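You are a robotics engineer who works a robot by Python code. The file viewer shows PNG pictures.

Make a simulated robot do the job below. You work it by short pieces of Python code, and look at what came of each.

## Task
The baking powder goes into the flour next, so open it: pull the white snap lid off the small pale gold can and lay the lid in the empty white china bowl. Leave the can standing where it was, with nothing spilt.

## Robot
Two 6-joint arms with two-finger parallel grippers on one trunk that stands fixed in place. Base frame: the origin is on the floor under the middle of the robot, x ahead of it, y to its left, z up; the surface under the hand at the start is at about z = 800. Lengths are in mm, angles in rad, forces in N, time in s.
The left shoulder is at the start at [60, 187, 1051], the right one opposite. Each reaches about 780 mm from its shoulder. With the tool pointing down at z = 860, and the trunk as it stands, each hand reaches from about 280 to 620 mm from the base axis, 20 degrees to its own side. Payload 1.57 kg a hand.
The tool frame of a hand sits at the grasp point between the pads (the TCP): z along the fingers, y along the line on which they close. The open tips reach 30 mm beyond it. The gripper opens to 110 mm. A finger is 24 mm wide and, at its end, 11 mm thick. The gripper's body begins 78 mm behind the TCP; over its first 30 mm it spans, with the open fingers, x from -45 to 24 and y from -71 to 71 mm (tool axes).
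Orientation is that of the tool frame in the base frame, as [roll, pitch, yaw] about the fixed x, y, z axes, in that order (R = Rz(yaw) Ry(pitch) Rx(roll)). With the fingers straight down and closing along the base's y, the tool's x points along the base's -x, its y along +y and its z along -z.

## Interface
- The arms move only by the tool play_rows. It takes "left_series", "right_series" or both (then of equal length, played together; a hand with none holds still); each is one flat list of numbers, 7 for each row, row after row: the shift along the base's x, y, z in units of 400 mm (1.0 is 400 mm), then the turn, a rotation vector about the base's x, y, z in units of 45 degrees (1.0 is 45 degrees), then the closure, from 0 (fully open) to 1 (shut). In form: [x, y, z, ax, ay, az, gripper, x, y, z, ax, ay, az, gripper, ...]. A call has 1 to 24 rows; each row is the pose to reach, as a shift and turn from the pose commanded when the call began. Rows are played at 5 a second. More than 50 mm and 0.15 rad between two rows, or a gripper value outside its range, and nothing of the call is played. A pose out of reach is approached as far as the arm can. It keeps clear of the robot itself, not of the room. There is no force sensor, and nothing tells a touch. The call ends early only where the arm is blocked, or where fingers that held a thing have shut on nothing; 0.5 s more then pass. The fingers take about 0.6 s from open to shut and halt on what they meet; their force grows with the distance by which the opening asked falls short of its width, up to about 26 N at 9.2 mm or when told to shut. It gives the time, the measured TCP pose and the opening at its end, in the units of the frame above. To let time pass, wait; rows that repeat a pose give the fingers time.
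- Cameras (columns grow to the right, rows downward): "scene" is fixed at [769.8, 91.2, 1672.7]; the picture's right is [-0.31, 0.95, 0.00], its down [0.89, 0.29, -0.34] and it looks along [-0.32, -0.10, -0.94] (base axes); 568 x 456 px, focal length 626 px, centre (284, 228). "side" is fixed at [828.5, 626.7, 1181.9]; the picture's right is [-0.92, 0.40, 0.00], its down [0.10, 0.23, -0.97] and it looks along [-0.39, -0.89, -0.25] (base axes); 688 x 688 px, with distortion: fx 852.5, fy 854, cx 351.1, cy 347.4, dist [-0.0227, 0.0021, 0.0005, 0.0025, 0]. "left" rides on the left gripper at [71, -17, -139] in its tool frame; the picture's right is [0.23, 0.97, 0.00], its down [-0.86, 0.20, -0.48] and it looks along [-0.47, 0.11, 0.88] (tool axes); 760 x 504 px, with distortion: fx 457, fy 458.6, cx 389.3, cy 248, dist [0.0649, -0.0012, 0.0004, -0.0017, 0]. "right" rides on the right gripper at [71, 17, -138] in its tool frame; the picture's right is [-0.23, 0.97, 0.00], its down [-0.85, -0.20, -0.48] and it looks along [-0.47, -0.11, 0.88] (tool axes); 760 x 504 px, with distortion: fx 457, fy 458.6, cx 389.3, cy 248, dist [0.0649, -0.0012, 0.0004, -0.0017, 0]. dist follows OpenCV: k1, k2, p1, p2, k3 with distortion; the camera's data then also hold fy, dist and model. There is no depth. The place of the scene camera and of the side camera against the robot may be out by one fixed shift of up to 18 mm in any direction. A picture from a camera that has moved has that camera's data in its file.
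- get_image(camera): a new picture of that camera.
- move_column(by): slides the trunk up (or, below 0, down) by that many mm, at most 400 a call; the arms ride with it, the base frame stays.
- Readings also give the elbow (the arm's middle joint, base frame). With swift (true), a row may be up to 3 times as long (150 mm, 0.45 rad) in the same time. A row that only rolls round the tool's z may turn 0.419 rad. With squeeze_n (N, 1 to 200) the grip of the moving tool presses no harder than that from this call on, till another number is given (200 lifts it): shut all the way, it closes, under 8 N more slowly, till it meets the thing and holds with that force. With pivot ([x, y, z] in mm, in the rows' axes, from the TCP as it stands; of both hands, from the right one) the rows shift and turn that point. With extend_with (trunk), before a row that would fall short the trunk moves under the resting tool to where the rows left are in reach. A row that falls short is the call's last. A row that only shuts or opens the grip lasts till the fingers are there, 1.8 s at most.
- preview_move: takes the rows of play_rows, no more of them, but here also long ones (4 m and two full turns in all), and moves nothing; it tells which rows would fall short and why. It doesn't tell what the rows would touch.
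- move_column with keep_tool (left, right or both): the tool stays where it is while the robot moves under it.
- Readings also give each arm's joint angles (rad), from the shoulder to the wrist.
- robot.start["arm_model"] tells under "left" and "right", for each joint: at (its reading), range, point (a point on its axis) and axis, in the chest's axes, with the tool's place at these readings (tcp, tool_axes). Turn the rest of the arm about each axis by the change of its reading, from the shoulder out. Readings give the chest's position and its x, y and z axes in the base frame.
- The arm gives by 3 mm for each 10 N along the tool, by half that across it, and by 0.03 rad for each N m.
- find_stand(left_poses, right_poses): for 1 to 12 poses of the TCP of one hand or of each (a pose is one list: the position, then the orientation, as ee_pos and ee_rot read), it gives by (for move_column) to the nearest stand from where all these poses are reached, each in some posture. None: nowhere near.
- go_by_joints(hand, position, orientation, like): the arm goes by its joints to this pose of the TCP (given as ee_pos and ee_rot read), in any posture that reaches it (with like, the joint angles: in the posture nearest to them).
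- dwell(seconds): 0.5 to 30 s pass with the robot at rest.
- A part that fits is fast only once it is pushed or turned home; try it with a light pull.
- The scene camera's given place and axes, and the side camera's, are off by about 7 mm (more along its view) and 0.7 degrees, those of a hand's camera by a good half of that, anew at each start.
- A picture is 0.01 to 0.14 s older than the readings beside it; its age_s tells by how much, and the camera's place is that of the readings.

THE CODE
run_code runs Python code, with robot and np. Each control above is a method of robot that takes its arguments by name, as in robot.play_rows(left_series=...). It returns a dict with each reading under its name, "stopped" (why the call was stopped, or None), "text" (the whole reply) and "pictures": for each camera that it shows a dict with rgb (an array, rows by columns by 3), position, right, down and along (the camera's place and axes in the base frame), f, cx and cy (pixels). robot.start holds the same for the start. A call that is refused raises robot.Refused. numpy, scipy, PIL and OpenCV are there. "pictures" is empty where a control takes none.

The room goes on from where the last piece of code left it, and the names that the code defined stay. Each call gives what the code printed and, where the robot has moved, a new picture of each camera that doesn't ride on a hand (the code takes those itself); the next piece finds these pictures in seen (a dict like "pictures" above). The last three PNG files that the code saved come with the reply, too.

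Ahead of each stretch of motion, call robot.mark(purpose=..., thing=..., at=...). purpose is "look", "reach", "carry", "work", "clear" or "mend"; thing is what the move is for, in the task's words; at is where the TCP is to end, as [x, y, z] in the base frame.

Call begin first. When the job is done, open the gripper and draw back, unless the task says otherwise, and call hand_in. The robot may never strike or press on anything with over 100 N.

Request:
begin()

```text
The code runs in /workdir/runs/start0.
clock: 0.0
left_ee_pos: [438.9, 190.9, 1084.3]
left_ee_rot: [-3.14, -0.001, 3.141]
left_finger_gap: 110.0
left_joint angles: [0.009, 0.332, 0.0, 1.3, 0.0, 1.51, -0.009]
left_elbow: [185.9, 184.2, 1310.0]
right_ee_pos: [481.3, -218.5, 1134.4]
right_ee_rot: [3.141, -0.003, -3.141]
right_finger_gap: 110.0
right_joint angles: [0.075, 0.63, 0.0, 0.595, 0.0, 1.915, -0.075]
right_elbow: [257.0, -200.9, 1259.0]
trunk travel left (down, up): [-579.0, 411.0]
chest position: [2.0, 0.1, 1050.3]
chest axes: [[1.0, -0.0002, -0.0015], [0.0002, 1.0, 0.0001], [0.0015, -0.0001, 1.0]]
at 0 s; pictures: scene, side
```

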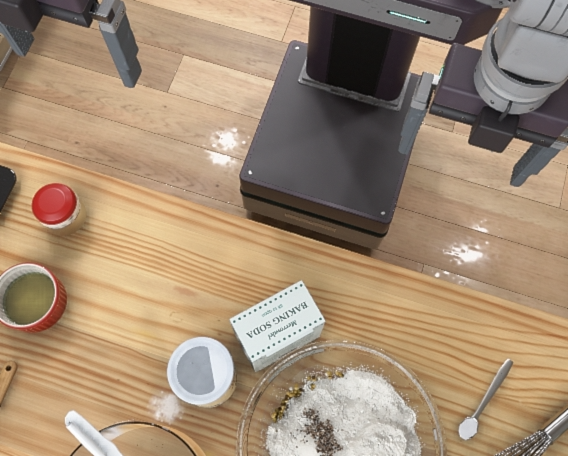

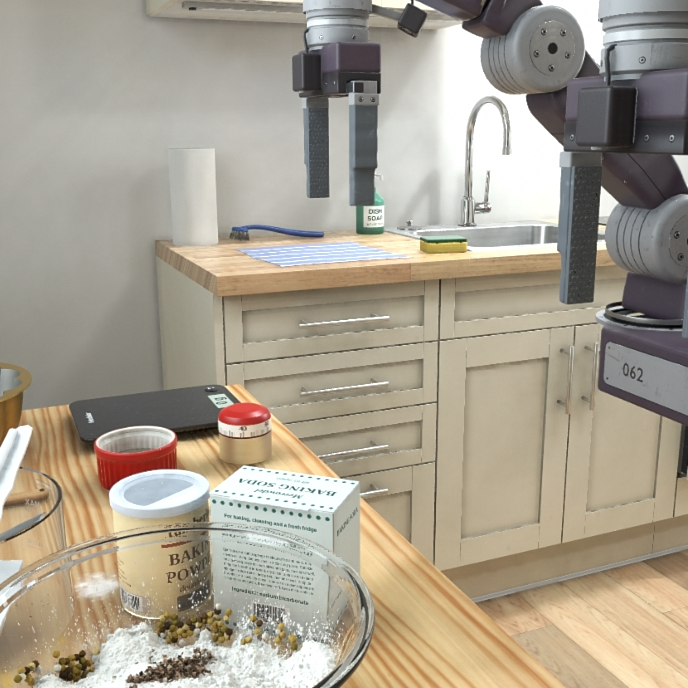

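```python
from PIL import Image
print(robot.start.keys())
print(robot.start['text'])
print(robot.start['arm_model'])
for c in ['left','right']:
    r=robot.get_image(camera=c)
    p=r['pictures'][c]
    Image.fromarray(p['rgb']).save(f'{c}0.png')
    print({k:v for k,v in p.items() if k!='rgb'})
    globals()[c+'0']=p
for c in ['scene','side']:
    p=robot.start['pictures'][c]
    print({k:v for k,v in p.items() if k!='rgb'})
```

```text
dict_keys(['stopped', 'text', 'clock', 'left_ee_pos', 'left_ee_rot', 'left_finger_gap', 'left_joint angles', 'left_elbow', 'right_ee_pos', 'right_ee_rot', 'right_finger_gap', 'right_joint angles', 'right_elbow', 'trunk travel left (down, up)', 'chest position', 'chest axes', 'pictures', 'arm_model'])
clock: 0.0
left_ee_pos: [438.9, 190.9, 1084.3]
left_ee_rot: [-3.14, -0.001, 3.141]
left_finger_gap: 110.0
left_joint angles: [0.009, 0.332, 0.0, 1.3, 0.0, 1.51, -0.009]
left_elbow: [185.9, 184.2, 1310.0]
right_ee_pos: [481.3, -218.5, 1134.4]
right_ee_rot: [3.141, -0.003, -3.141]
right_finger_gap: 110.0
right_joint angles: [0.075, 0.63, 0.0, 0.595, 0.0, 1.915, -0.075]
right_elbow: [257.0, -200.9, 1259.0]
trunk travel left (down, up): [-579.0, 411.0]
chest position: [2.0, 0.1, 1050.3]
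chest axes: [[1.0, -0.0002, -0.0015], [0.0002, 1.0, 0.0001], [0.0015, -0.0001, 1.0]]
{'left': {'at': [0.00908, 0.33109, 0.0, 1.3001, 0.0, 1.50971, -0.00925], 'range': [[-2.25147, 2.25147], [-0.31416, 2.70526], [0.0, 0.0], [0.03491, 2.56563], [-2.86234, 2.86234], [-0.95993, 2.00713], [-3.00197, 3.00197]], 'point': [[58.6, 187.5, -99.6], [58.4, 187.5, 0.4], [86.2, 187.7, 81.5], [182.5, 188.6, 259.9], [264.7, 189.4, 288.5], [435.3, 190.9, 278.4], [435.5, 190.9, 208.4]], 'axis': [[-0.0015, 0.0001, 1.0], [-0.009, 1.0, -0.0001], [0.0, 0.0, 0.0], [-0.009, 1.0, -0.0001], [-0.9982, -0.009, 0.0588], [-0.009, 1.0, -0.0001], [-0.0022, 0.0001, 1.0]], 'slides': [False, False, False, False, False, False, False], 'tcp': [435.9, 190.9, 35.4], 'tool_axes': [[-1.0, 0.0003, -0.0022], [0.0003, 1.0, -0.0001], [0.0022, -0.0001, -1.0]]}, 'right': {'at': [0.0754, 0.63076, 0.0, 0.59516, 0.0, 1.91498, -0.07522], 'range': [[-2.25147, 2.25147], [-0.31416, 2.70526], [0.0, 0.0], [0.03491, 2.56563], [-2.86234, 2.86234], [-0.95993, 2.00713], [-3.00197, 3.00197]], 'point': [[58.6, -187.3, -99.6], [58.4, -187.3, 0.4], [108.7, -191.1, 69.7], [253.0, -202.0, 211.7], [317.1, -206.8, 270.4], [477.4, -218.9, 328.4], [477.6, -218.9, 258.4]], 'axis': [[0.0015, -0.0001, -1.0], [0.0753, 0.9972, 0.0], [0.0, 0.0, 0.0], [0.0753, 0.9972, 0.0], [0.938, -0.0708, 0.3394], [0.0753, 0.9972, 0.0], [0.002, -0.0001, -1.0]], 'slides': [False, False, False, False, False, False, False], 'tcp': [477.9, -219.0, 85.4], 'tool_axes': [[-1.0, 0.0001, -0.002], [0.0001, 1.0, -0.0001], [0.002, -0.0001, -1.0]]}}
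{'position': array([ 368.8,  174.2, 1223.2]), 'right': array([-2.268e-01,  9.740e-01, -1.000e-04]), 'down': array([0.856 , 0.1995, 0.4771]), 'along': array([ 0.4647,  0.1081, -0.8788]), 'f': 457.0, 'cx': 389.3, 'cy': 248.0, 'fy': 458.6, 'dist': array([ 0.0649, -0.0012,  0.0004, -0.0017,  0.    ]), 'model': 'radial', 'age_s': 0.026}
{'position': array([ 410.3, -202.4, 1273. ]), 'right': array([2.279e-01, 9.737e-01, 3.000e-04]), 'down': array([ 0.8557, -0.2004,  0.4771]), 'along': array([ 0.4646, -0.1084, -0.8788]), 'f': 457.0, 'cx': 389.3, 'cy': 248.0, 'fy': 458.6, 'dist': array([ 0.0649, -0.0012,  0.0004, -0.0017,  0.    ]), 'model': 'radial', 'age_s': 0.021}
{'position': array([ 769.8,   91.2, 1672.7]), 'right': array([-0.3087,  0.9512,  0.    ]), 'down': array([ 0.8949,  0.2904, -0.339 ]), 'along': array([-0.3224, -0.1046, -0.9408]), 'f': 626.4, 'cx': 284.0, 'cy': 228.0, 'age_s': 0.077}
{'position': array([ 828.5,  626.7, 1181.9]), 'right': array([-0.9171,  0.3987,  0.    ]), 'down': array([ 0.1002,  0.2306, -0.9679]), 'along': array([-0.3859, -0.8876, -0.2514]), 'f': 852.5, 'cx': 351.1, 'cy': 347.4, 'fy': 854.0, 'dist': array([-0.0227,  0.0021,  0.0005,  0.0025,  0.    ]), 'model': 'radial', 'age_s': 0.101}
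at 0 s; pictures: left0.png, right0.png
```

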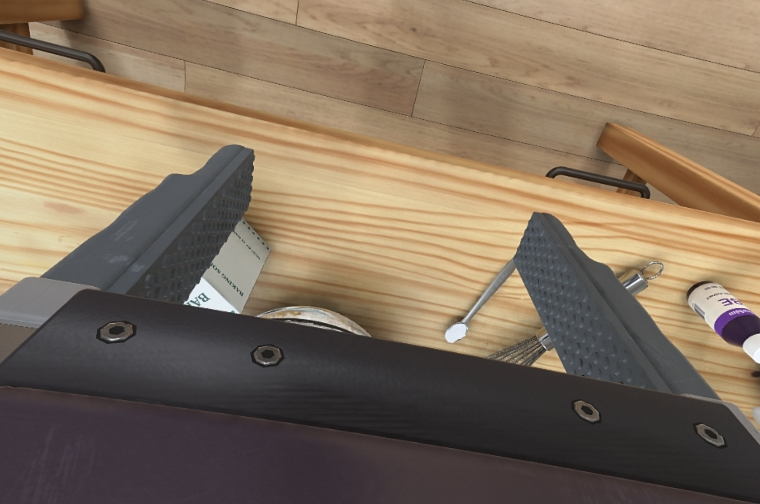

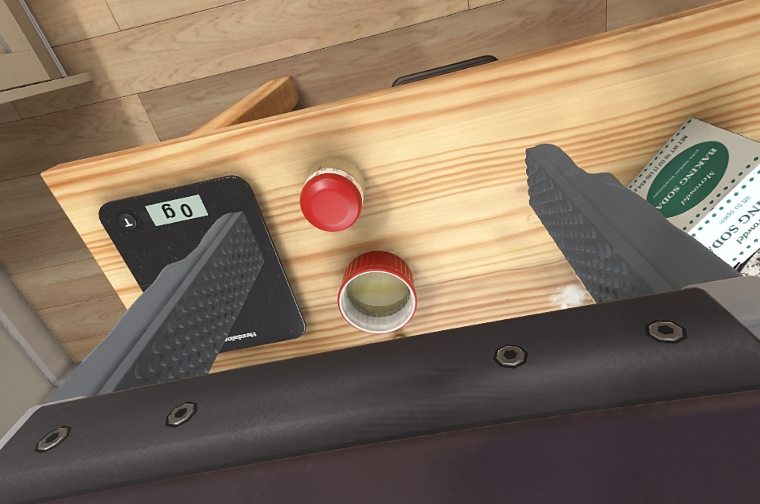

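```python
import cv2
from scipy.spatial.transform import Rotation as Rot
def Kd(p):
    K=np.array([[p['f'],0,p['cx']],[0,p.get('fy',p['f']),p['cy']],[0,0,1.]])
    d=np.array(p.get('dist',np.zeros(5)),float)
    return K,d
def Rc(p): return np.array([p['right'],p['down'],p['along']],float)
def ray(p,uv):
    K,d=Kd(p)
    n=cv2.undistortPoints(np.array([[uv]],float),K,d)[0,0]
    v=Rc(p).T@np.array([n[0],n[1],1.]); return np.array(p['position'],float),v/np.linalg.norm(v)
def onz(p,uv,z):
    o,v=ray(p,uv); return o+v*(z-o[2])/v[2]
def proj(p,X):
    K,d=Kd(p); X=np.atleast_2d(np.array(X,float))
    Xc=(Rc(p)@(X-np.array(p['position'])).T).T
    uv,_=cv2.projectPoints(Xc,np.zeros(3),np.zeros(3),K,d); return uv[:,0]
def tri(*obs):
    A=np.zeros((3,3));b=np.zeros(3);L=[]
    for p,uv in obs:
        o,v=ray(p,uv);M=np.eye(3)-np.outer(v,v);A+=M;b+=M@o;L.append((o,M))
    X=np.linalg.solve(A,b); return X,[np.linalg.norm(M@(X-o)) for o,M in L]
def crop(p,box,s,name):
    im=Image.fromarray(p['rgb'] if isinstance(p,dict) else p).crop(box)
    im=im.resize((im.width*s,im.height*s),Image.BICUBIC); im.save(name)
sc0=robot.start['pictures']['scene']; sd0=robot.start['pictures']['side']
crop(sc0,(130,260,350,456),5,'a.png')
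crop(sd0,(60,430,380,688),4,'b.png')
crop(left0,(600,220,760,504),4,'c.png')
print(tri((sc0,(200,371)),(sd0,(159,491))))
print(tri((sc0,(54,203)),(sd0,(244,412)),(right0,(330,203))))
```

```text
(array([712.51542781, -36.71966113, 888.94509419]), [np.float64(1.7766649509337504), np.float64(1.7766649509338455)])
(array([ 562.21779906, -305.04847575,  859.93913186]), [np.float64(11.863154199894247), np.float64(6.4083955359701426), np.float64(8.338274356054235)])
at 0 s; pictures: a.png, b.png, c.png
```

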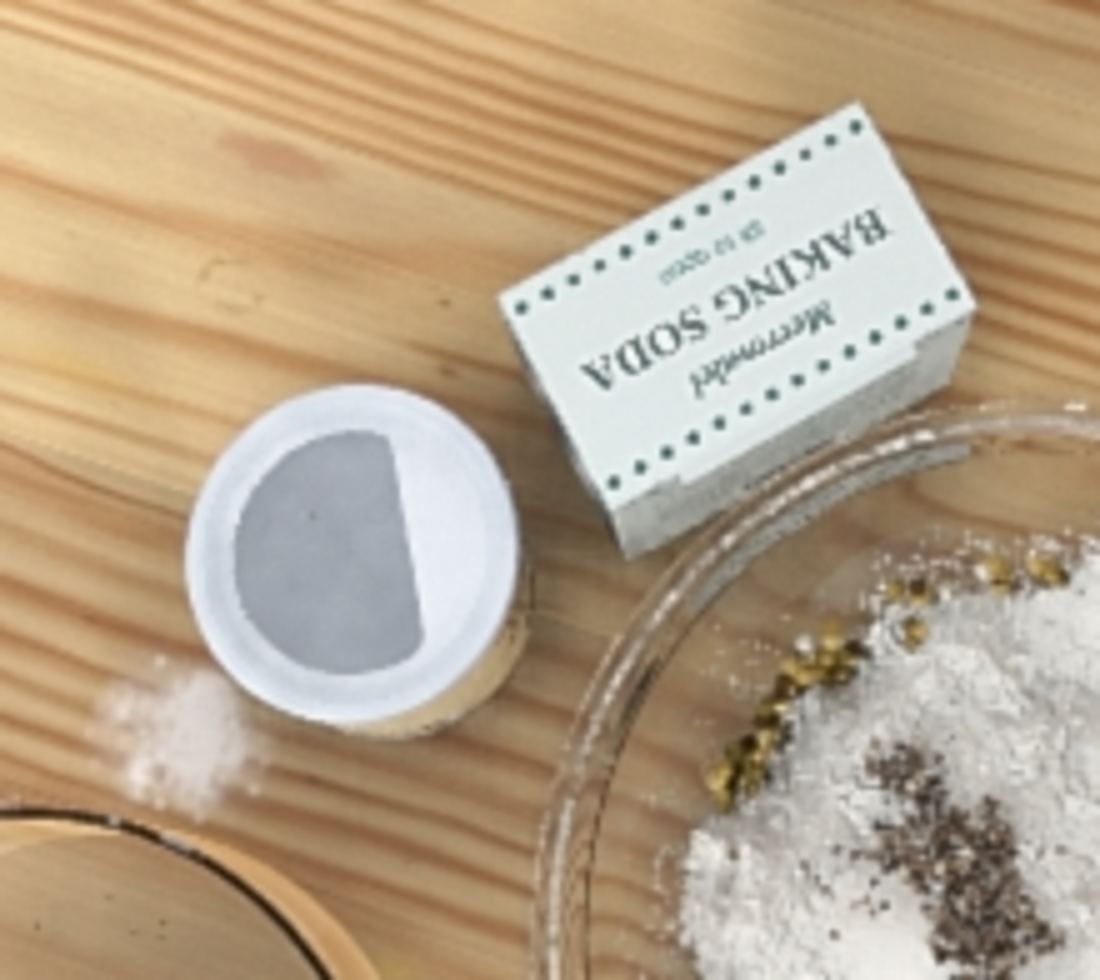

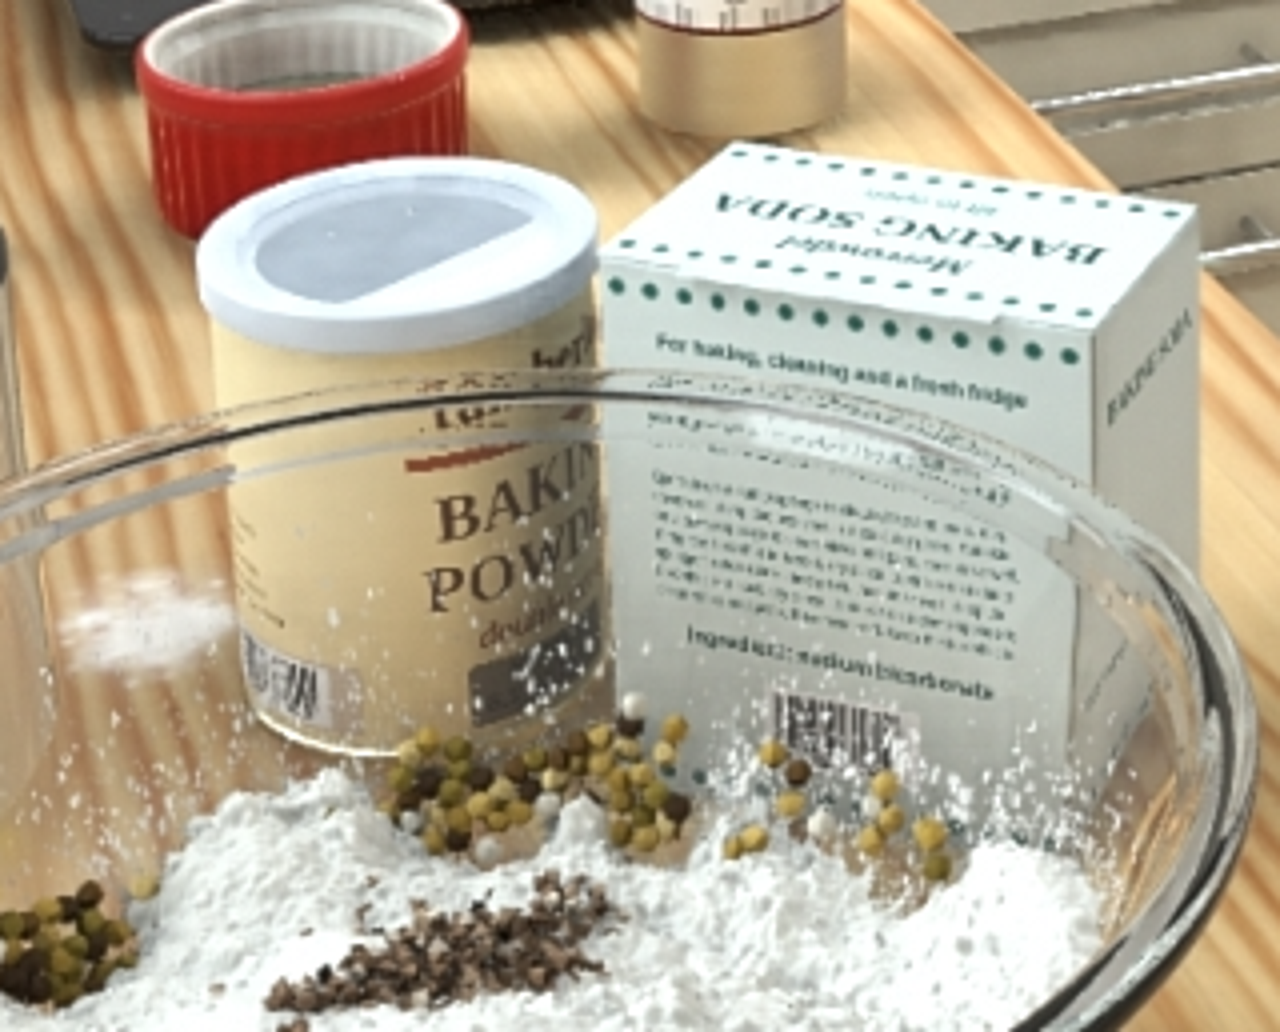

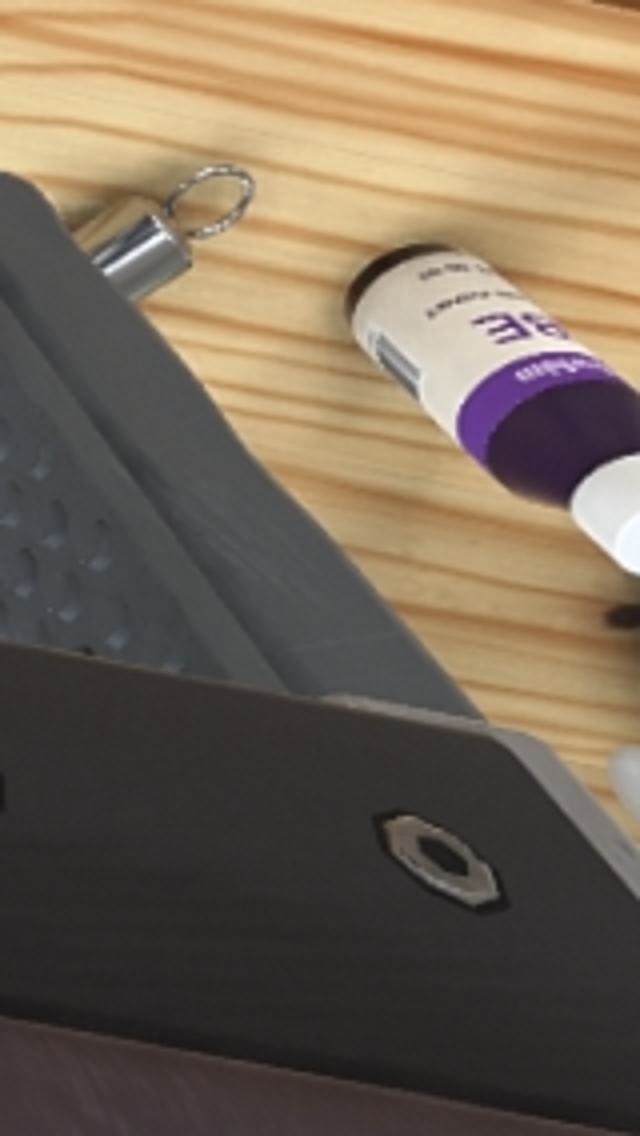

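```python
def topmap(p,z,xr=(350,1000),yr=(-650,750),s=1.0):
    xs=np.arange(xr[1],xr[0],-1/s); ys=np.arange(yr[1],yr[0],-1/s)
    Y,X=np.meshgrid(ys,xs)
    P=np.stack([X,Y,np.full_like(X,z)],-1).reshape(-1,3)
    Xc=(Rc(p)@(P-np.array(p['position'])).T).T
    K,d=Kd(p)
    x=Xc[:,0]/Xc[:,2];y=Xc[:,1]/Xc[:,2];r2=x*x+y*y
    k=1+d[0]*r2+d[1]*r2*r2
    xd=x*k+2*d[2]*x*y+d[3]*(r2+2*x*x);yd=y*k+d[2]*(r2+2*y*y)+2*d[3]*x*y
    u=(K[0,0]*xd+K[0,2]);v=(K[1,1]*yd+K[1,2])
    bad=(Xc[:,2]<=0)|(r2>3);u[bad]=-1;v[bad]=-1
    im=cv2.remap(p['rgb'],u.reshape(X.shape).astype('f4'),v.reshape(X.shape).astype('f4'),cv2.INTER_CUBIC)
    im=np.ascontiguousarray(im)
    for gx in range(int(np.ceil(xr[0]/100))*100,xr[1],100):
        r=int((xr[1]-gx)*s);cv2.line(im,(0,r),(im.shape[1],r),(0,0,255),1);cv2.putText(im,str(gx),(2,r-2),0,0.45,(0,255,255),1)
    for gy in range(int(np.ceil(yr[0]/100))*100,yr[1],100):
        c=int((yr[1]-gy)*s);cv2.line(im,(c,0),(c,im.shape[0]),(0,0,255),1);cv2.putText(im,str(gy),(c+2,12),0,0.45,(0,255,255),1)
    return im
Image.fromarray(topmap(sc0,800)).save('a.png')
Image.fromarray(np.vstack([topmap(left0,800),topmap(right0,800)])).save('b.png')
Image.fromarray(topmap(sd0,800)).save('c.png')
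print(onz(left0,(757,412),850),onz(left0,(757,412),800))
```

```text
[672.73780776 658.59665773 850.        ] [713.45830719 723.49438787 800.        ]
at 0 s; pictures: a.png, b.png, c.png
```

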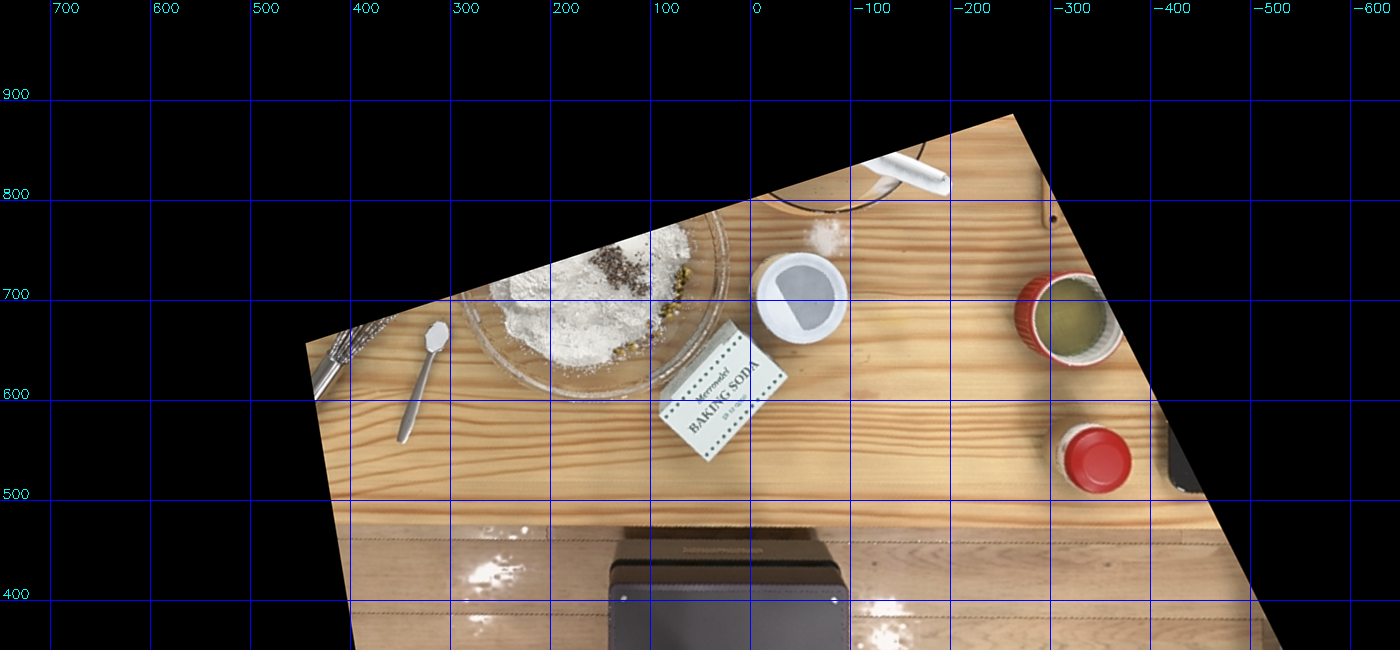

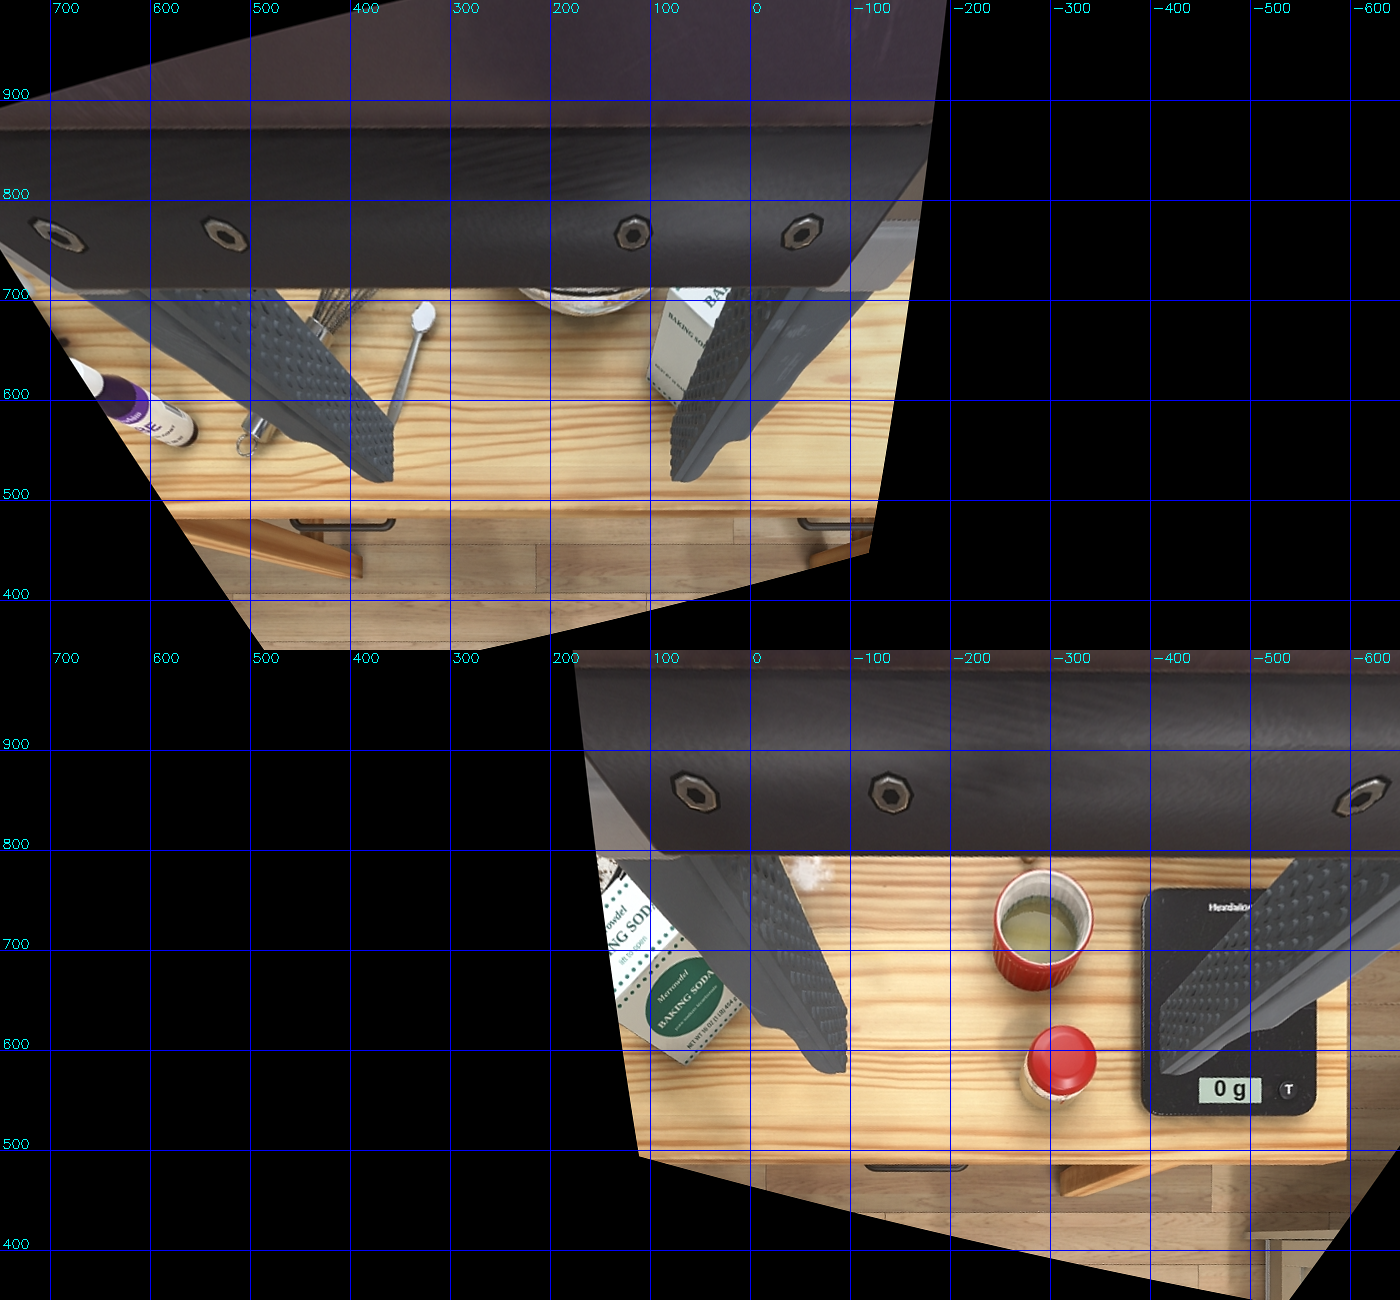

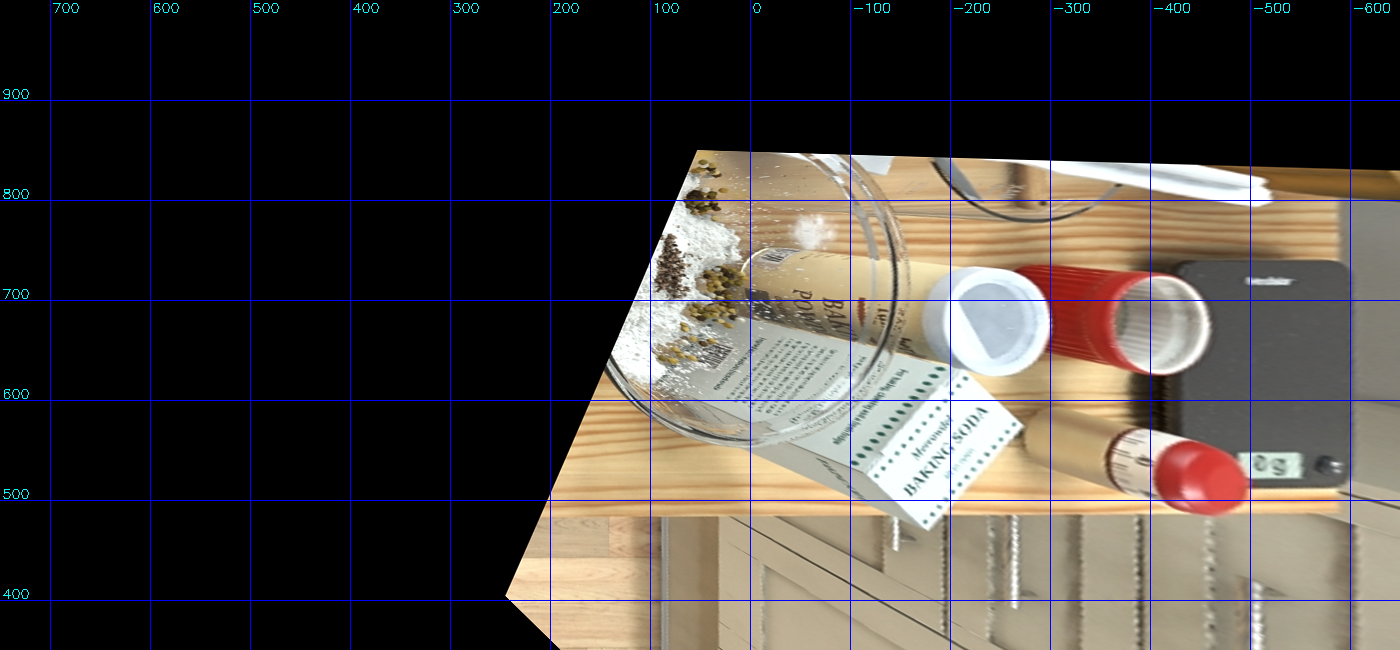

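```python
from scipy.spatial.transform import Slerp
from scipy.optimize import least_squares
R0=np.diag([-1.,1,-1])
def ori(az,t,roll=0):
    return Rot.from_euler('z',az,degrees=True).as_matrix()@Rot.from_euler('y',-t,degrees=True).as_matrix()@R0@Rot.from_euler('z',roll,degrees=True).as_matrix()
def rpy(R): return Rot.from_matrix(R).as_euler('xyz')
def Rof(e): return Rot.from_euler('xyz',e).as_matrix()
cmd={h:[np.array(robot.start[h+'_ee_pos'],float),Rof(robot.start[h+'_ee_rot']),0.0] for h in ('left','right')}
def rows(h,poses):
    p0,Rr,_=cmd[h];out=[]
    for p,R,g in poses:
        out+=list((np.array(p)-p0)/400)+list(Rot.from_matrix(R@Rr.T).as_rotvec()/(np.pi/4))+[float(g)]
    return [float(x) for x in out]
AM=robot.start['arm_model']
def fk(h,q,chest=(2,0.1,1050.3),full=False):
    m=AM[h];R=np.eye(3);t=np.zeros(3);pts=[]
    for i in range(7):
        a=np.array(m['axis'][i]);pt=np.array(m['point'][i]);pts.append(R@pt+t+chest)
        if np.linalg.norm(a)<.5: continue
        Ri=Rot.from_rotvec(a/np.linalg.norm(a)*(q[i]-m['at'][i])).as_matrix()
        t=R@(pt-Ri@pt)+t;R=R@Ri
    P=R@np.array(m['tcp'])+t+chest;RR=R@np.array(m['tool_axes']).T
    return (P,RR,pts) if full else (P,RR)
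def ik(h,p,R,q0=None,chest=(2,0.1,1050.3)):
    m=AM[h];idx=[0,1,3,4,5,6];q0=np.array(m['at'] if q0 is None else q0,float)
    lo=np.array([m['range'][i][0] for i in idx]);hi=np.array([m['range'][i][1] for i in idx])
    def f(x):
        q=np.zeros(7);q[idx]=x;P,RR=fk(h,q,chest)
        return np.r_[P-p,200*Rot.from_matrix(RR@R.T).as_rotvec()]
    s=least_squares(f,np.clip(q0[idx],lo+1e-3,hi-1e-3),bounds=(lo,hi));q=np.zeros(7);q[idx]=s.x
    return q,np.linalg.norm(s.fun)
np.set_printoptions(precision=2,suppress=True,linewidth=150)
C=np.array([716,-32,0.])
for az in (35,45,55):
  for t in (55,65,72):
    R=ori(az,t);p=C+[0,0,835]-8*R[:,2];print('R',az,t,*ik('right',p,R))
for az in (-20,-35,-45):
  for t in (40,45,50,55,60):
    R=ori(az,t);p=C+[0,0,890]-18*R[:,2];print('L',az,t,*ik('left',p,R))
# box top corners
for a,b in [((229.7,319.6),(243,465.5)),((301.5,280.3),(359,481.3)),((325,321.5),(333.8,513)),((252,361.3),(209.5,492.8))]:
    print(tri((sc0,a),(sd0,b)))
```

```text
R 35 55 [-0.08  1.21  0.    1.09  1.67  0.43 -2.01] 5.511926724532908e-13
R 35 65 [-0.05  1.25  0.    1.19  2.14  0.61 -2.5 ] 2.6271537906433586e-13
R 35 72 [-0.04  1.3   0.    1.21  2.3   0.76 -2.66] 8.58451843316239e-13
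R 45 55 [-0.02  1.3   0.    0.87  1.33  0.62 -1.79] 3.2368962170301297e-12
R 45 65 [ 0.01  1.34  0.    0.97  1.74  0.72 -2.2 ] 2.8395528088616507e-13
R 45 72 [ 0.03  1.39  0.    0.97  1.92  0.83 -2.38] 1.7538985544070865e-13
R 55 55 [ 0.02  1.59  0.    0.25  1.    0.94 -1.46] 0.942082808710985
R 55 65 [ 0.06  1.55  0.    0.49  1.36  0.91 -1.84] 3.8961042063555203e-13
R 55 72 [ 0.08  1.62  0.    0.46  1.53  0.96 -1.97] 5.714527952278033e-13
L -20 40 [-0.31  1.15  0.    0.74  0.04  0.56 -0.06] 1.3266444904473267e-13
L -20 45 [-0.31  1.08  0.    0.96  0.08  0.32 -0.1 ] 2.970572487807167e-13
L -20 50 [-0.31  1.04  0.    1.11  0.23  0.12 -0.25] 1.2493532877577312e-12
L -20 55 [-0.31  1.02  0.    1.23 -0.43 -0.07  0.41] 2.741251285893606e-13
L -20 60 [-0.31  1.03  0.    1.31 -0.14 -0.25  0.11] 8.765151693380567e-14
L -35 40 [-0.23  1.23  0.    0.57  0.37  0.71 -0.58] 2.82455619746855e-13
L -35 45 [-0.22  1.13  0.    0.84  0.6   0.5  -0.82] 1.8390896156845143e-13
L -35 50 [-0.21  1.09  0.    1.01  0.97  0.37 -1.2 ] 3.84478037742879e-12
L -35 55 [-0.2   1.07  0.    1.12  1.48  0.34 -1.72] 3.0716699436785007e-13
L -35 60 [-0.19  1.07  0.    1.21  1.94  0.39 -2.18] 2.6775027556521967e-13
L -45 40 [-0.19  1.39  0.    0.25  0.46  0.94 -0.76] 4.513352423914728
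L -45 45 [-0.17  1.25  0.    0.59  0.66  0.73 -0.99] 2.7324212610529957e-13
L -45 50 [-0.15  1.18  0.    0.81  0.93  0.6  -1.28] 1.2733053799617085e-13
L -45 55 [-0.13  1.15  0.    0.94  1.24  0.55 -1.6 ] 1.5818194308641273e-13
L -45 60 [-0.12  1.15  0.    1.03  1.54  0.56 -1.9 ] 5.783682886226737e-13
(array([644.08, -21.01, 906.53]), [np.float64(1.7732361210173215), np.float64(1.7732361210173906)])
(array([568.66,  48.29, 906.92]), [np.float64(1.4173738098039739), np.float64(1.4173738098039745)])
(array([608.97,  91.73, 905.84]), [np.float64(0.8741799523263903), np.float64(0.8741799523262742)])
(array([683.72,  21.73, 906.46]), [np.float64(1.8393905406560827), np.float64(1.83939054065599)])
at 0 s; pictures: none, as the robot has not moved
```

```python
HC={}
for h,p in (('left',left0),('right',right0)):
    P=np.array(robot.start[h+'_ee_pos']);R=Rof(robot.start[h+'_ee_rot'])
    HC[h]=(R.T@(p['position']-P),R.T@p['right'],R.T@p['down'],R.T@p['along'])
def vcam(h,P,R):
    b=dict(left0 if h=='left' else right0);c=HC[h]
    b.update(position=np.array(P)+R@c[0],right=R@c[1],down=R@c[2],along=R@c[3]);return b
def circ(c,r,z,n=48):
    a=np.linspace(0,2*np.pi,n);return np.c_[c[0]+r*np.cos(a),c[1]+r*np.sin(a),np.full(n,z)]
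def draw(p,curves,s=1,box=None,col=(255,0,0)):
    im=p['rgb']
    if box is None: box=(0,0,im.shape[1],im.shape[0])
    im=cv2.resize(im[box[1]:box[3],box[0]:box[2]],None,fx=s,fy=s,interpolation=cv2.INTER_CUBIC)
    for c in curves:
        uv=(proj(p,c)-box[:2]+0.5)*s-0.5
        cv2.polylines(im,[np.round(np.clip(uv,-1e4,1e4)*16).astype(np.int32)],False,col,1,cv2.LINE_AA,4)
    return im
cur=[circ(C,40,890),circ(C,40,800),circ((720,520),70,850),circ((700,700),70,850),circ((820,350),70,850),circ((860,-250),70,850)]
a=draw(vcam('left',(500,165,1065),ori(-3,32)),cur)
b=draw(vcam('right',(540,-190,1010),ori(22,36)),cur)
Image.fromarray(np.vstack([a,b])).save('a.png')
print(ik('left',np.array((500,165,1065)),ori(-3,32)),ik('right',np.array((540,-190,1010)),ori(22,36)))
```

```text
(array([-0.05,  0.11,  0.  ,  1.83,  0.  ,  0.64, -0.  ]), np.float64(3.3927329156828843e-13)) (array([ 0.16,  0.32,  0.  ,  1.81,  0.63,  0.54, -1.01]), np.float64(2.8951058398929e-13))
at 0 s; pictures: a.png
```

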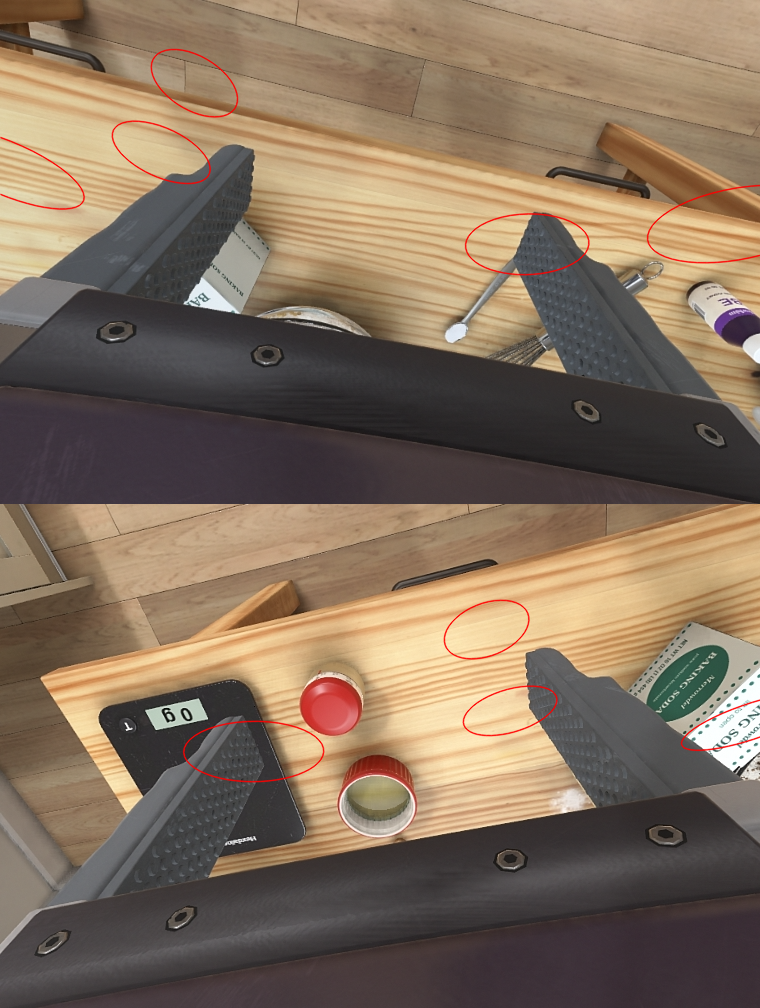

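```python
from scipy.interpolate import PchipInterpolator
def path(h,wps,n=None,vmax=40,wmax=0.12):
    W=[cmd[h]]+[[np.array(p,float),R,g] for p,R,g in wps]
    d=[max(np.linalg.norm(b[0]-a[0])/vmax,Rot.from_matrix(b[1]@a[1].T).magnitude()/wmax,1e-3) for a,b in zip(W,W[1:])]
    s=np.r_[0,np.cumsum(d)]
    if n is None: return max(2,int(np.ceil(s[-1]*1.3)))
    u=np.arange(1,n+1)/n; u=0.5*u+0.5*(3*u*u-2*u**3); u=np.clip(u*s[-1],0,s[-1])
    P=PchipInterpolator(s,np.array([w[0] for w in W]))(u)
    RR=Slerp(s,Rot.from_matrix(np.array([w[1] for w in W])))(u).as_matrix()
    G=np.interp(u,s,[w[2] for w in W])
    return list(zip(P,RR,G))
last=robot.start
def go(left=None,right=None,n=None,vmax=40,wmax=0.12,preview=False,**kw):
    global last
    T={h:w for h,w in (('left',left),('right',right)) if w}
    if n is None: n=max(path(h,w,None,vmax,wmax) for h,w in T.items())
    PS={h:path(h,w,n,vmax,wmax) for h,w in T.items()}
    args={h+'_series':rows(h,ps) for h,ps in PS.items()}
    if preview:
        r=robot.preview_move(**args);print(n,r['text']);return PS
    r=robot.play_rows(**args,**kw);last=r
    print(r['text'],'\nstopped:',r['stopped'])
    for h,ps in PS.items():
        cmd[h]=list(ps[-1])
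        print(h,'err',np.array(r[h+'_ee_pos'])-cmd[h][0],np.degrees(Rot.from_matrix(Rof(r[h+'_ee_rot'])@cmd[h][1].T).as_rotvec()))
    return r
def snap(c,name=None):
    p=robot.get_image(camera=c)['pictures'][c]
    if name: Image.fromarray(p['rgb']).save(name)
    return p
L=[((500,165,1065),ori(-3,35),0)];Rr=[((540,-190,1010),ori(28,38),0)]
go(L,Rr,preview=True)
robot.mark(purpose='reach',thing='small pale gold can and its white snap lid',at=[540,-190,1010])
go(L,Rr)
left1=snap('left','left1.png');right1=snap('right','right1.png')
```

```text
9 every row is in reach
clock: 3.0
left_ee_pos: [498.5, 165.3, 1064.6]
left_ee_rot: [3.139, 0.612, 3.089]
left_finger_gap: 110.0
left_joint angles: [-0.051, 0.073, 0.0, 1.904, -0.002, 0.552, 0.0]
left_elbow: [115.5, 185.0, 1334.3]
right_ee_pos: [538.2, -190.3, 1011.5]
right_ee_rot: [3.141, 0.664, -2.661]
right_finger_gap: 110.0
right_joint angles: [0.204, 0.321, 0.0, 1.822, 0.773, 0.595, -1.253]
right_elbow: [180.9, -212.1, 1308.7]
left joints allow a turn about the tool's z of: [2.967, -2.967]
right joints allow a turn about the tool's z of: [4.189, -1.745]
trunk travel left (down, up): [-579.0, 411.0]
chest position: [1.6, -0.0, 1050.7]
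chest axes: [[1.0, 0.0, -0.0009], [0.0, 1.0, 0.0002], [0.0009, -0.0002, 1.0]] 
stopped: None
left err [-1.5  0.3 -0.4] [ 0.12 -0.07  0.07]
right err [-1.8 -0.3  1.5] [ 0.04 -0.03 -0.44]
at 3 s; pictures: scene, side, left1.png, right1.png
```

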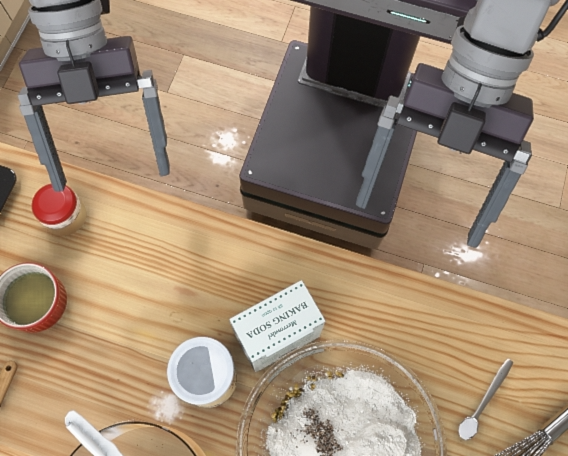

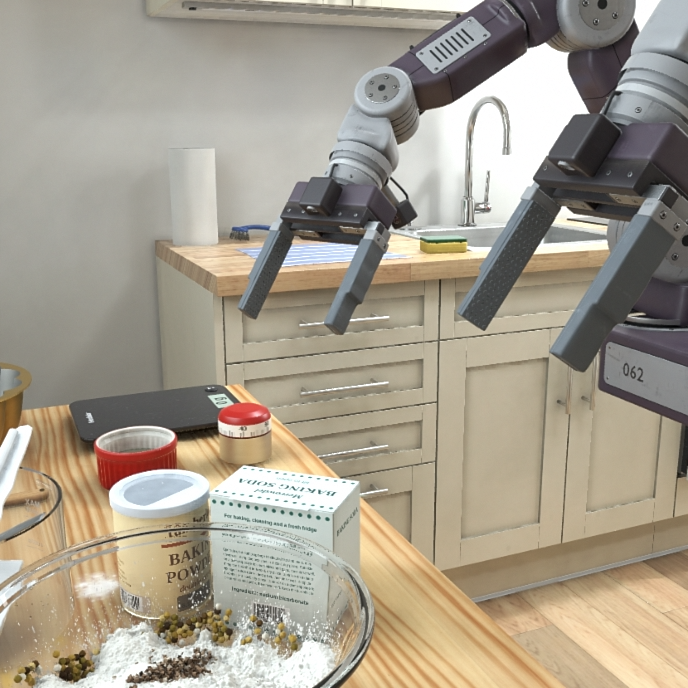

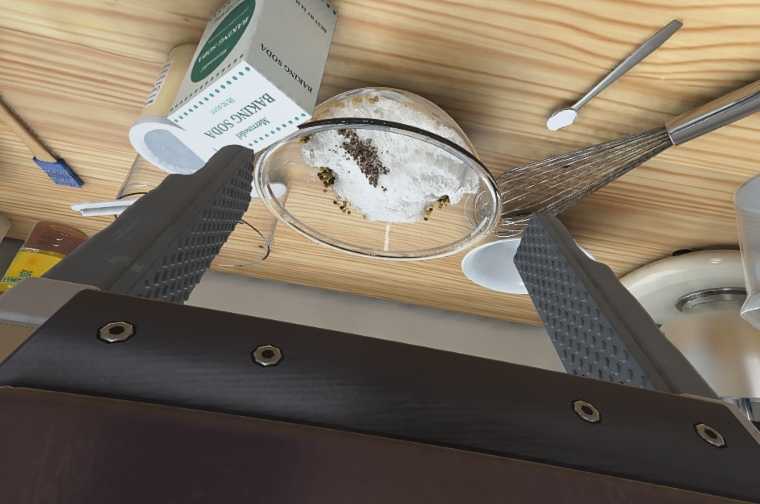

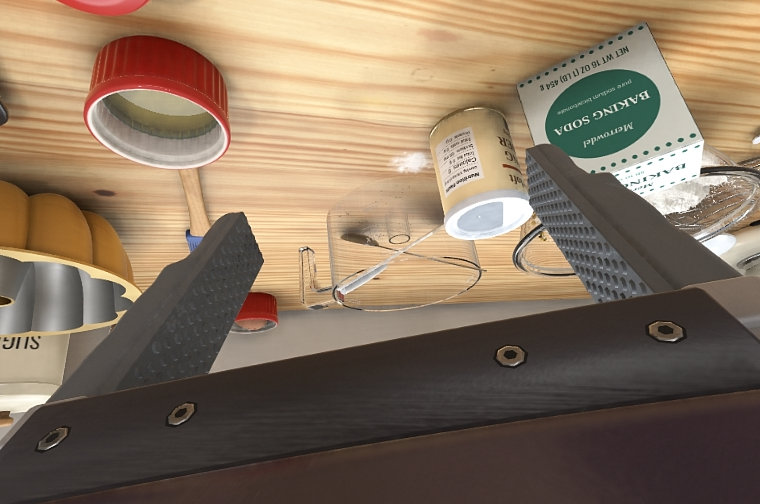

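```python
sc1=seen['scene'];sd1=seen['side']
crop(left1,(430,180,640,330),6,'a.png')
crop(right1,(640,140,760,300),7,'b.png')
crop(right1,(400,80,580,260),6,'c.png')
for z in (830,845,860):
    print(z,[onz(left1,uv,z) for uv in [(462,264),(500,240),(520,293),(490,287)]])
print(tri((left1,(500,266)),(right1,(715,245))))
```

```text
830 [array([975.28, 313.47, 830.  ]), array([884.41, 339.78, 830.  ]), array([1042.88,  431.47,  830.  ]), array([1040.35,  379.49,  830.  ])]
845 [array([945.25, 305.75, 845.  ]), array([858.83, 330.77, 845.  ]), array([1009.53,  417.97,  845.  ]), array([1007.13,  368.53,  845.  ])]
860 [array([915.21, 298.02, 860.  ]), array([833.25, 321.75, 860.  ]), array([976.19, 404.46, 860.  ]), array([973.91, 357.57, 860.  ])]
(array([767.43, 301.29, 915.71]), [np.float64(11.33511683089532), np.float64(11.335116830895537)])
at 3 s; pictures: a.png, b.png, c.png
```

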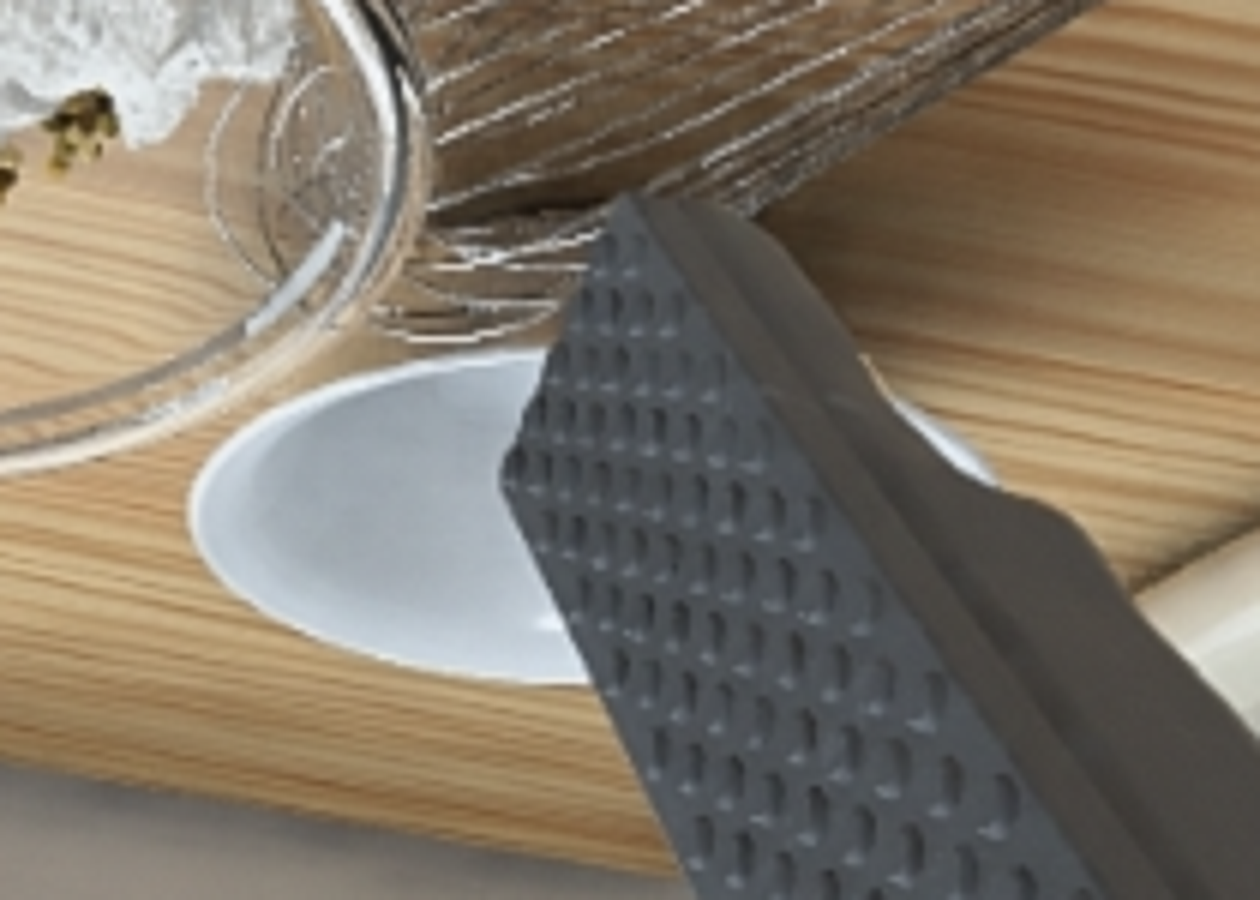

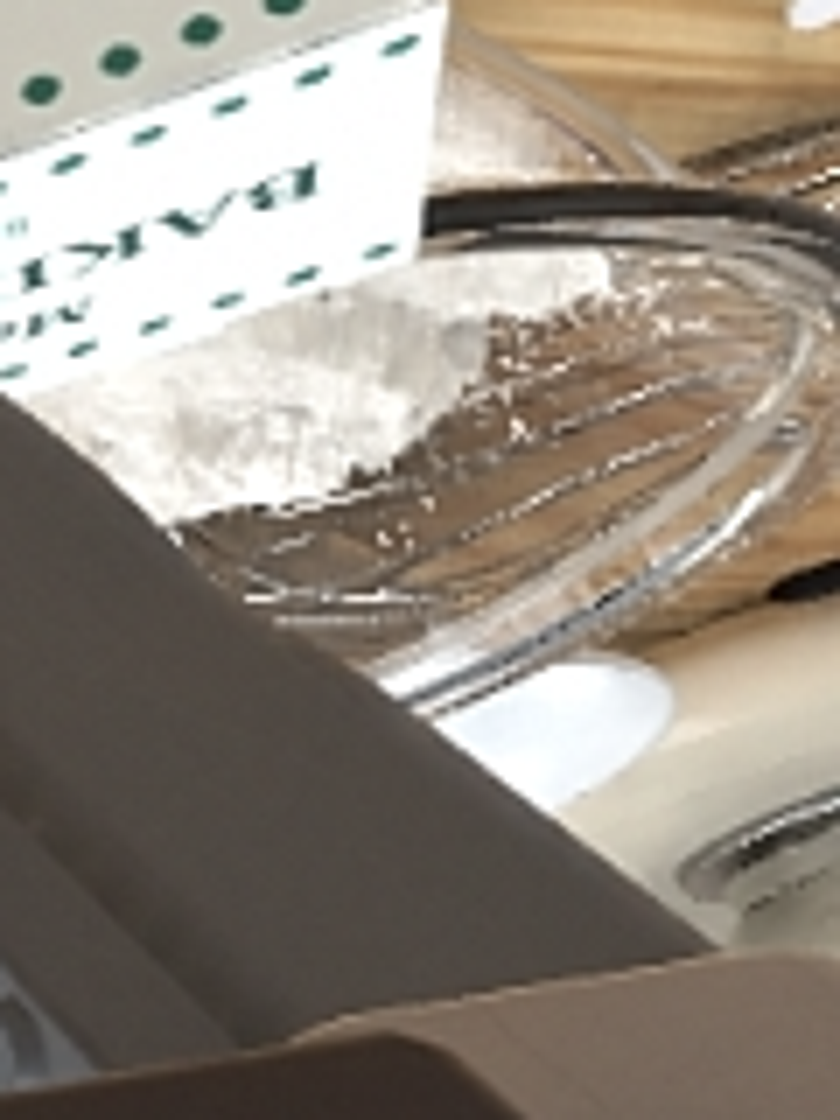

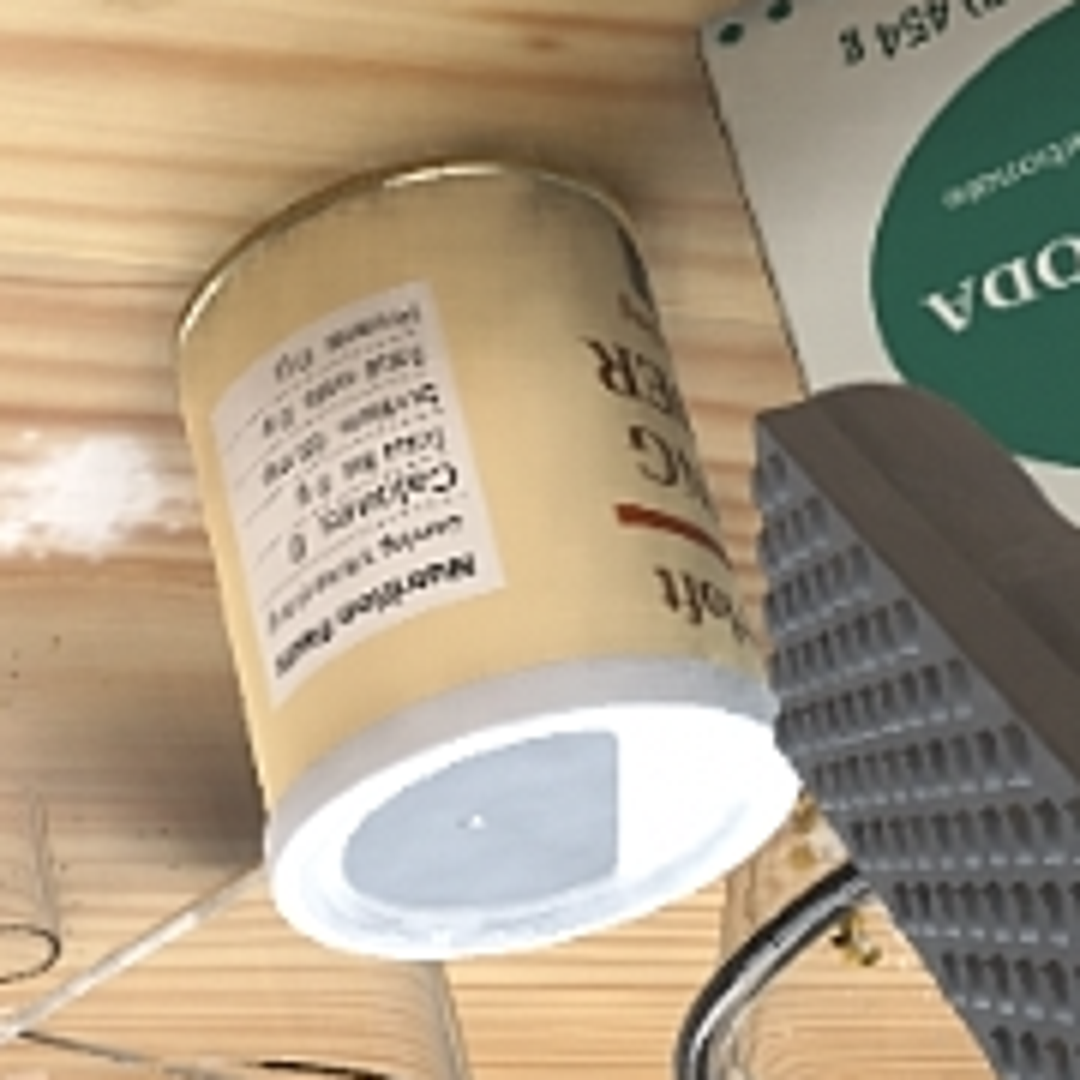

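```python
def un(pts,off,s): return (np.array(pts,float)+0.5)/s-0.5+np.array(off)
bl1=un([(190,510),(215,440),(280,395),(380,365),(480,350),(545,347),(900,398),(990,470),(230,590),(330,642),(450,675),(580,685)],(430,180),6)
br1=un([(560,660),(600,653),(650,668),(675,705),(650,755),(600,790),(560,808)],(640,140),7)
def cres(p,uvs,c,r,z):
    cv=proj(p,circ(c,r,z,361));a=cv[:-1];b=cv[1:];out=[]
    for u in uvs:
        d=b-a;t=np.clip(((u-a)*d).sum(1)/(d*d).sum(1),0,1);e=u-(a+t[:,None]*d);i=np.argmin((e*e).sum(1))
        out.append((d[i,0]*e[i,1]-d[i,1]*e[i,0])/np.linalg.norm(d[i]))
    return np.array(out)
s=least_squares(lambda x:np.r_[cres(left1,bl1,x[:2],x[2],x[3]),cres(right1,br1,x[:2],x[2],x[3])],[880,360,70,865])
print(s.x,s.fun)
crop(left1,(110,0,370,200),5,'a.png')
crop(right1,(490,0,760,200),5,'b.png')
Image.fromarray(topmap(left1,800,xr=(450,1300),yr=(-500,900))).save('c.png')
```

```text
[869.99 367.92  81.45 873.73] [-1.21  0.96  1.49  0.9   0.58  0.3   1.7   1.24 -0.39 -0.41  0.16 -0.05 -2.28 -1.34 -2.73 -2.23  0.83  1.33  0.99]
at 3 s; pictures: a.png, b.png, c.png
```

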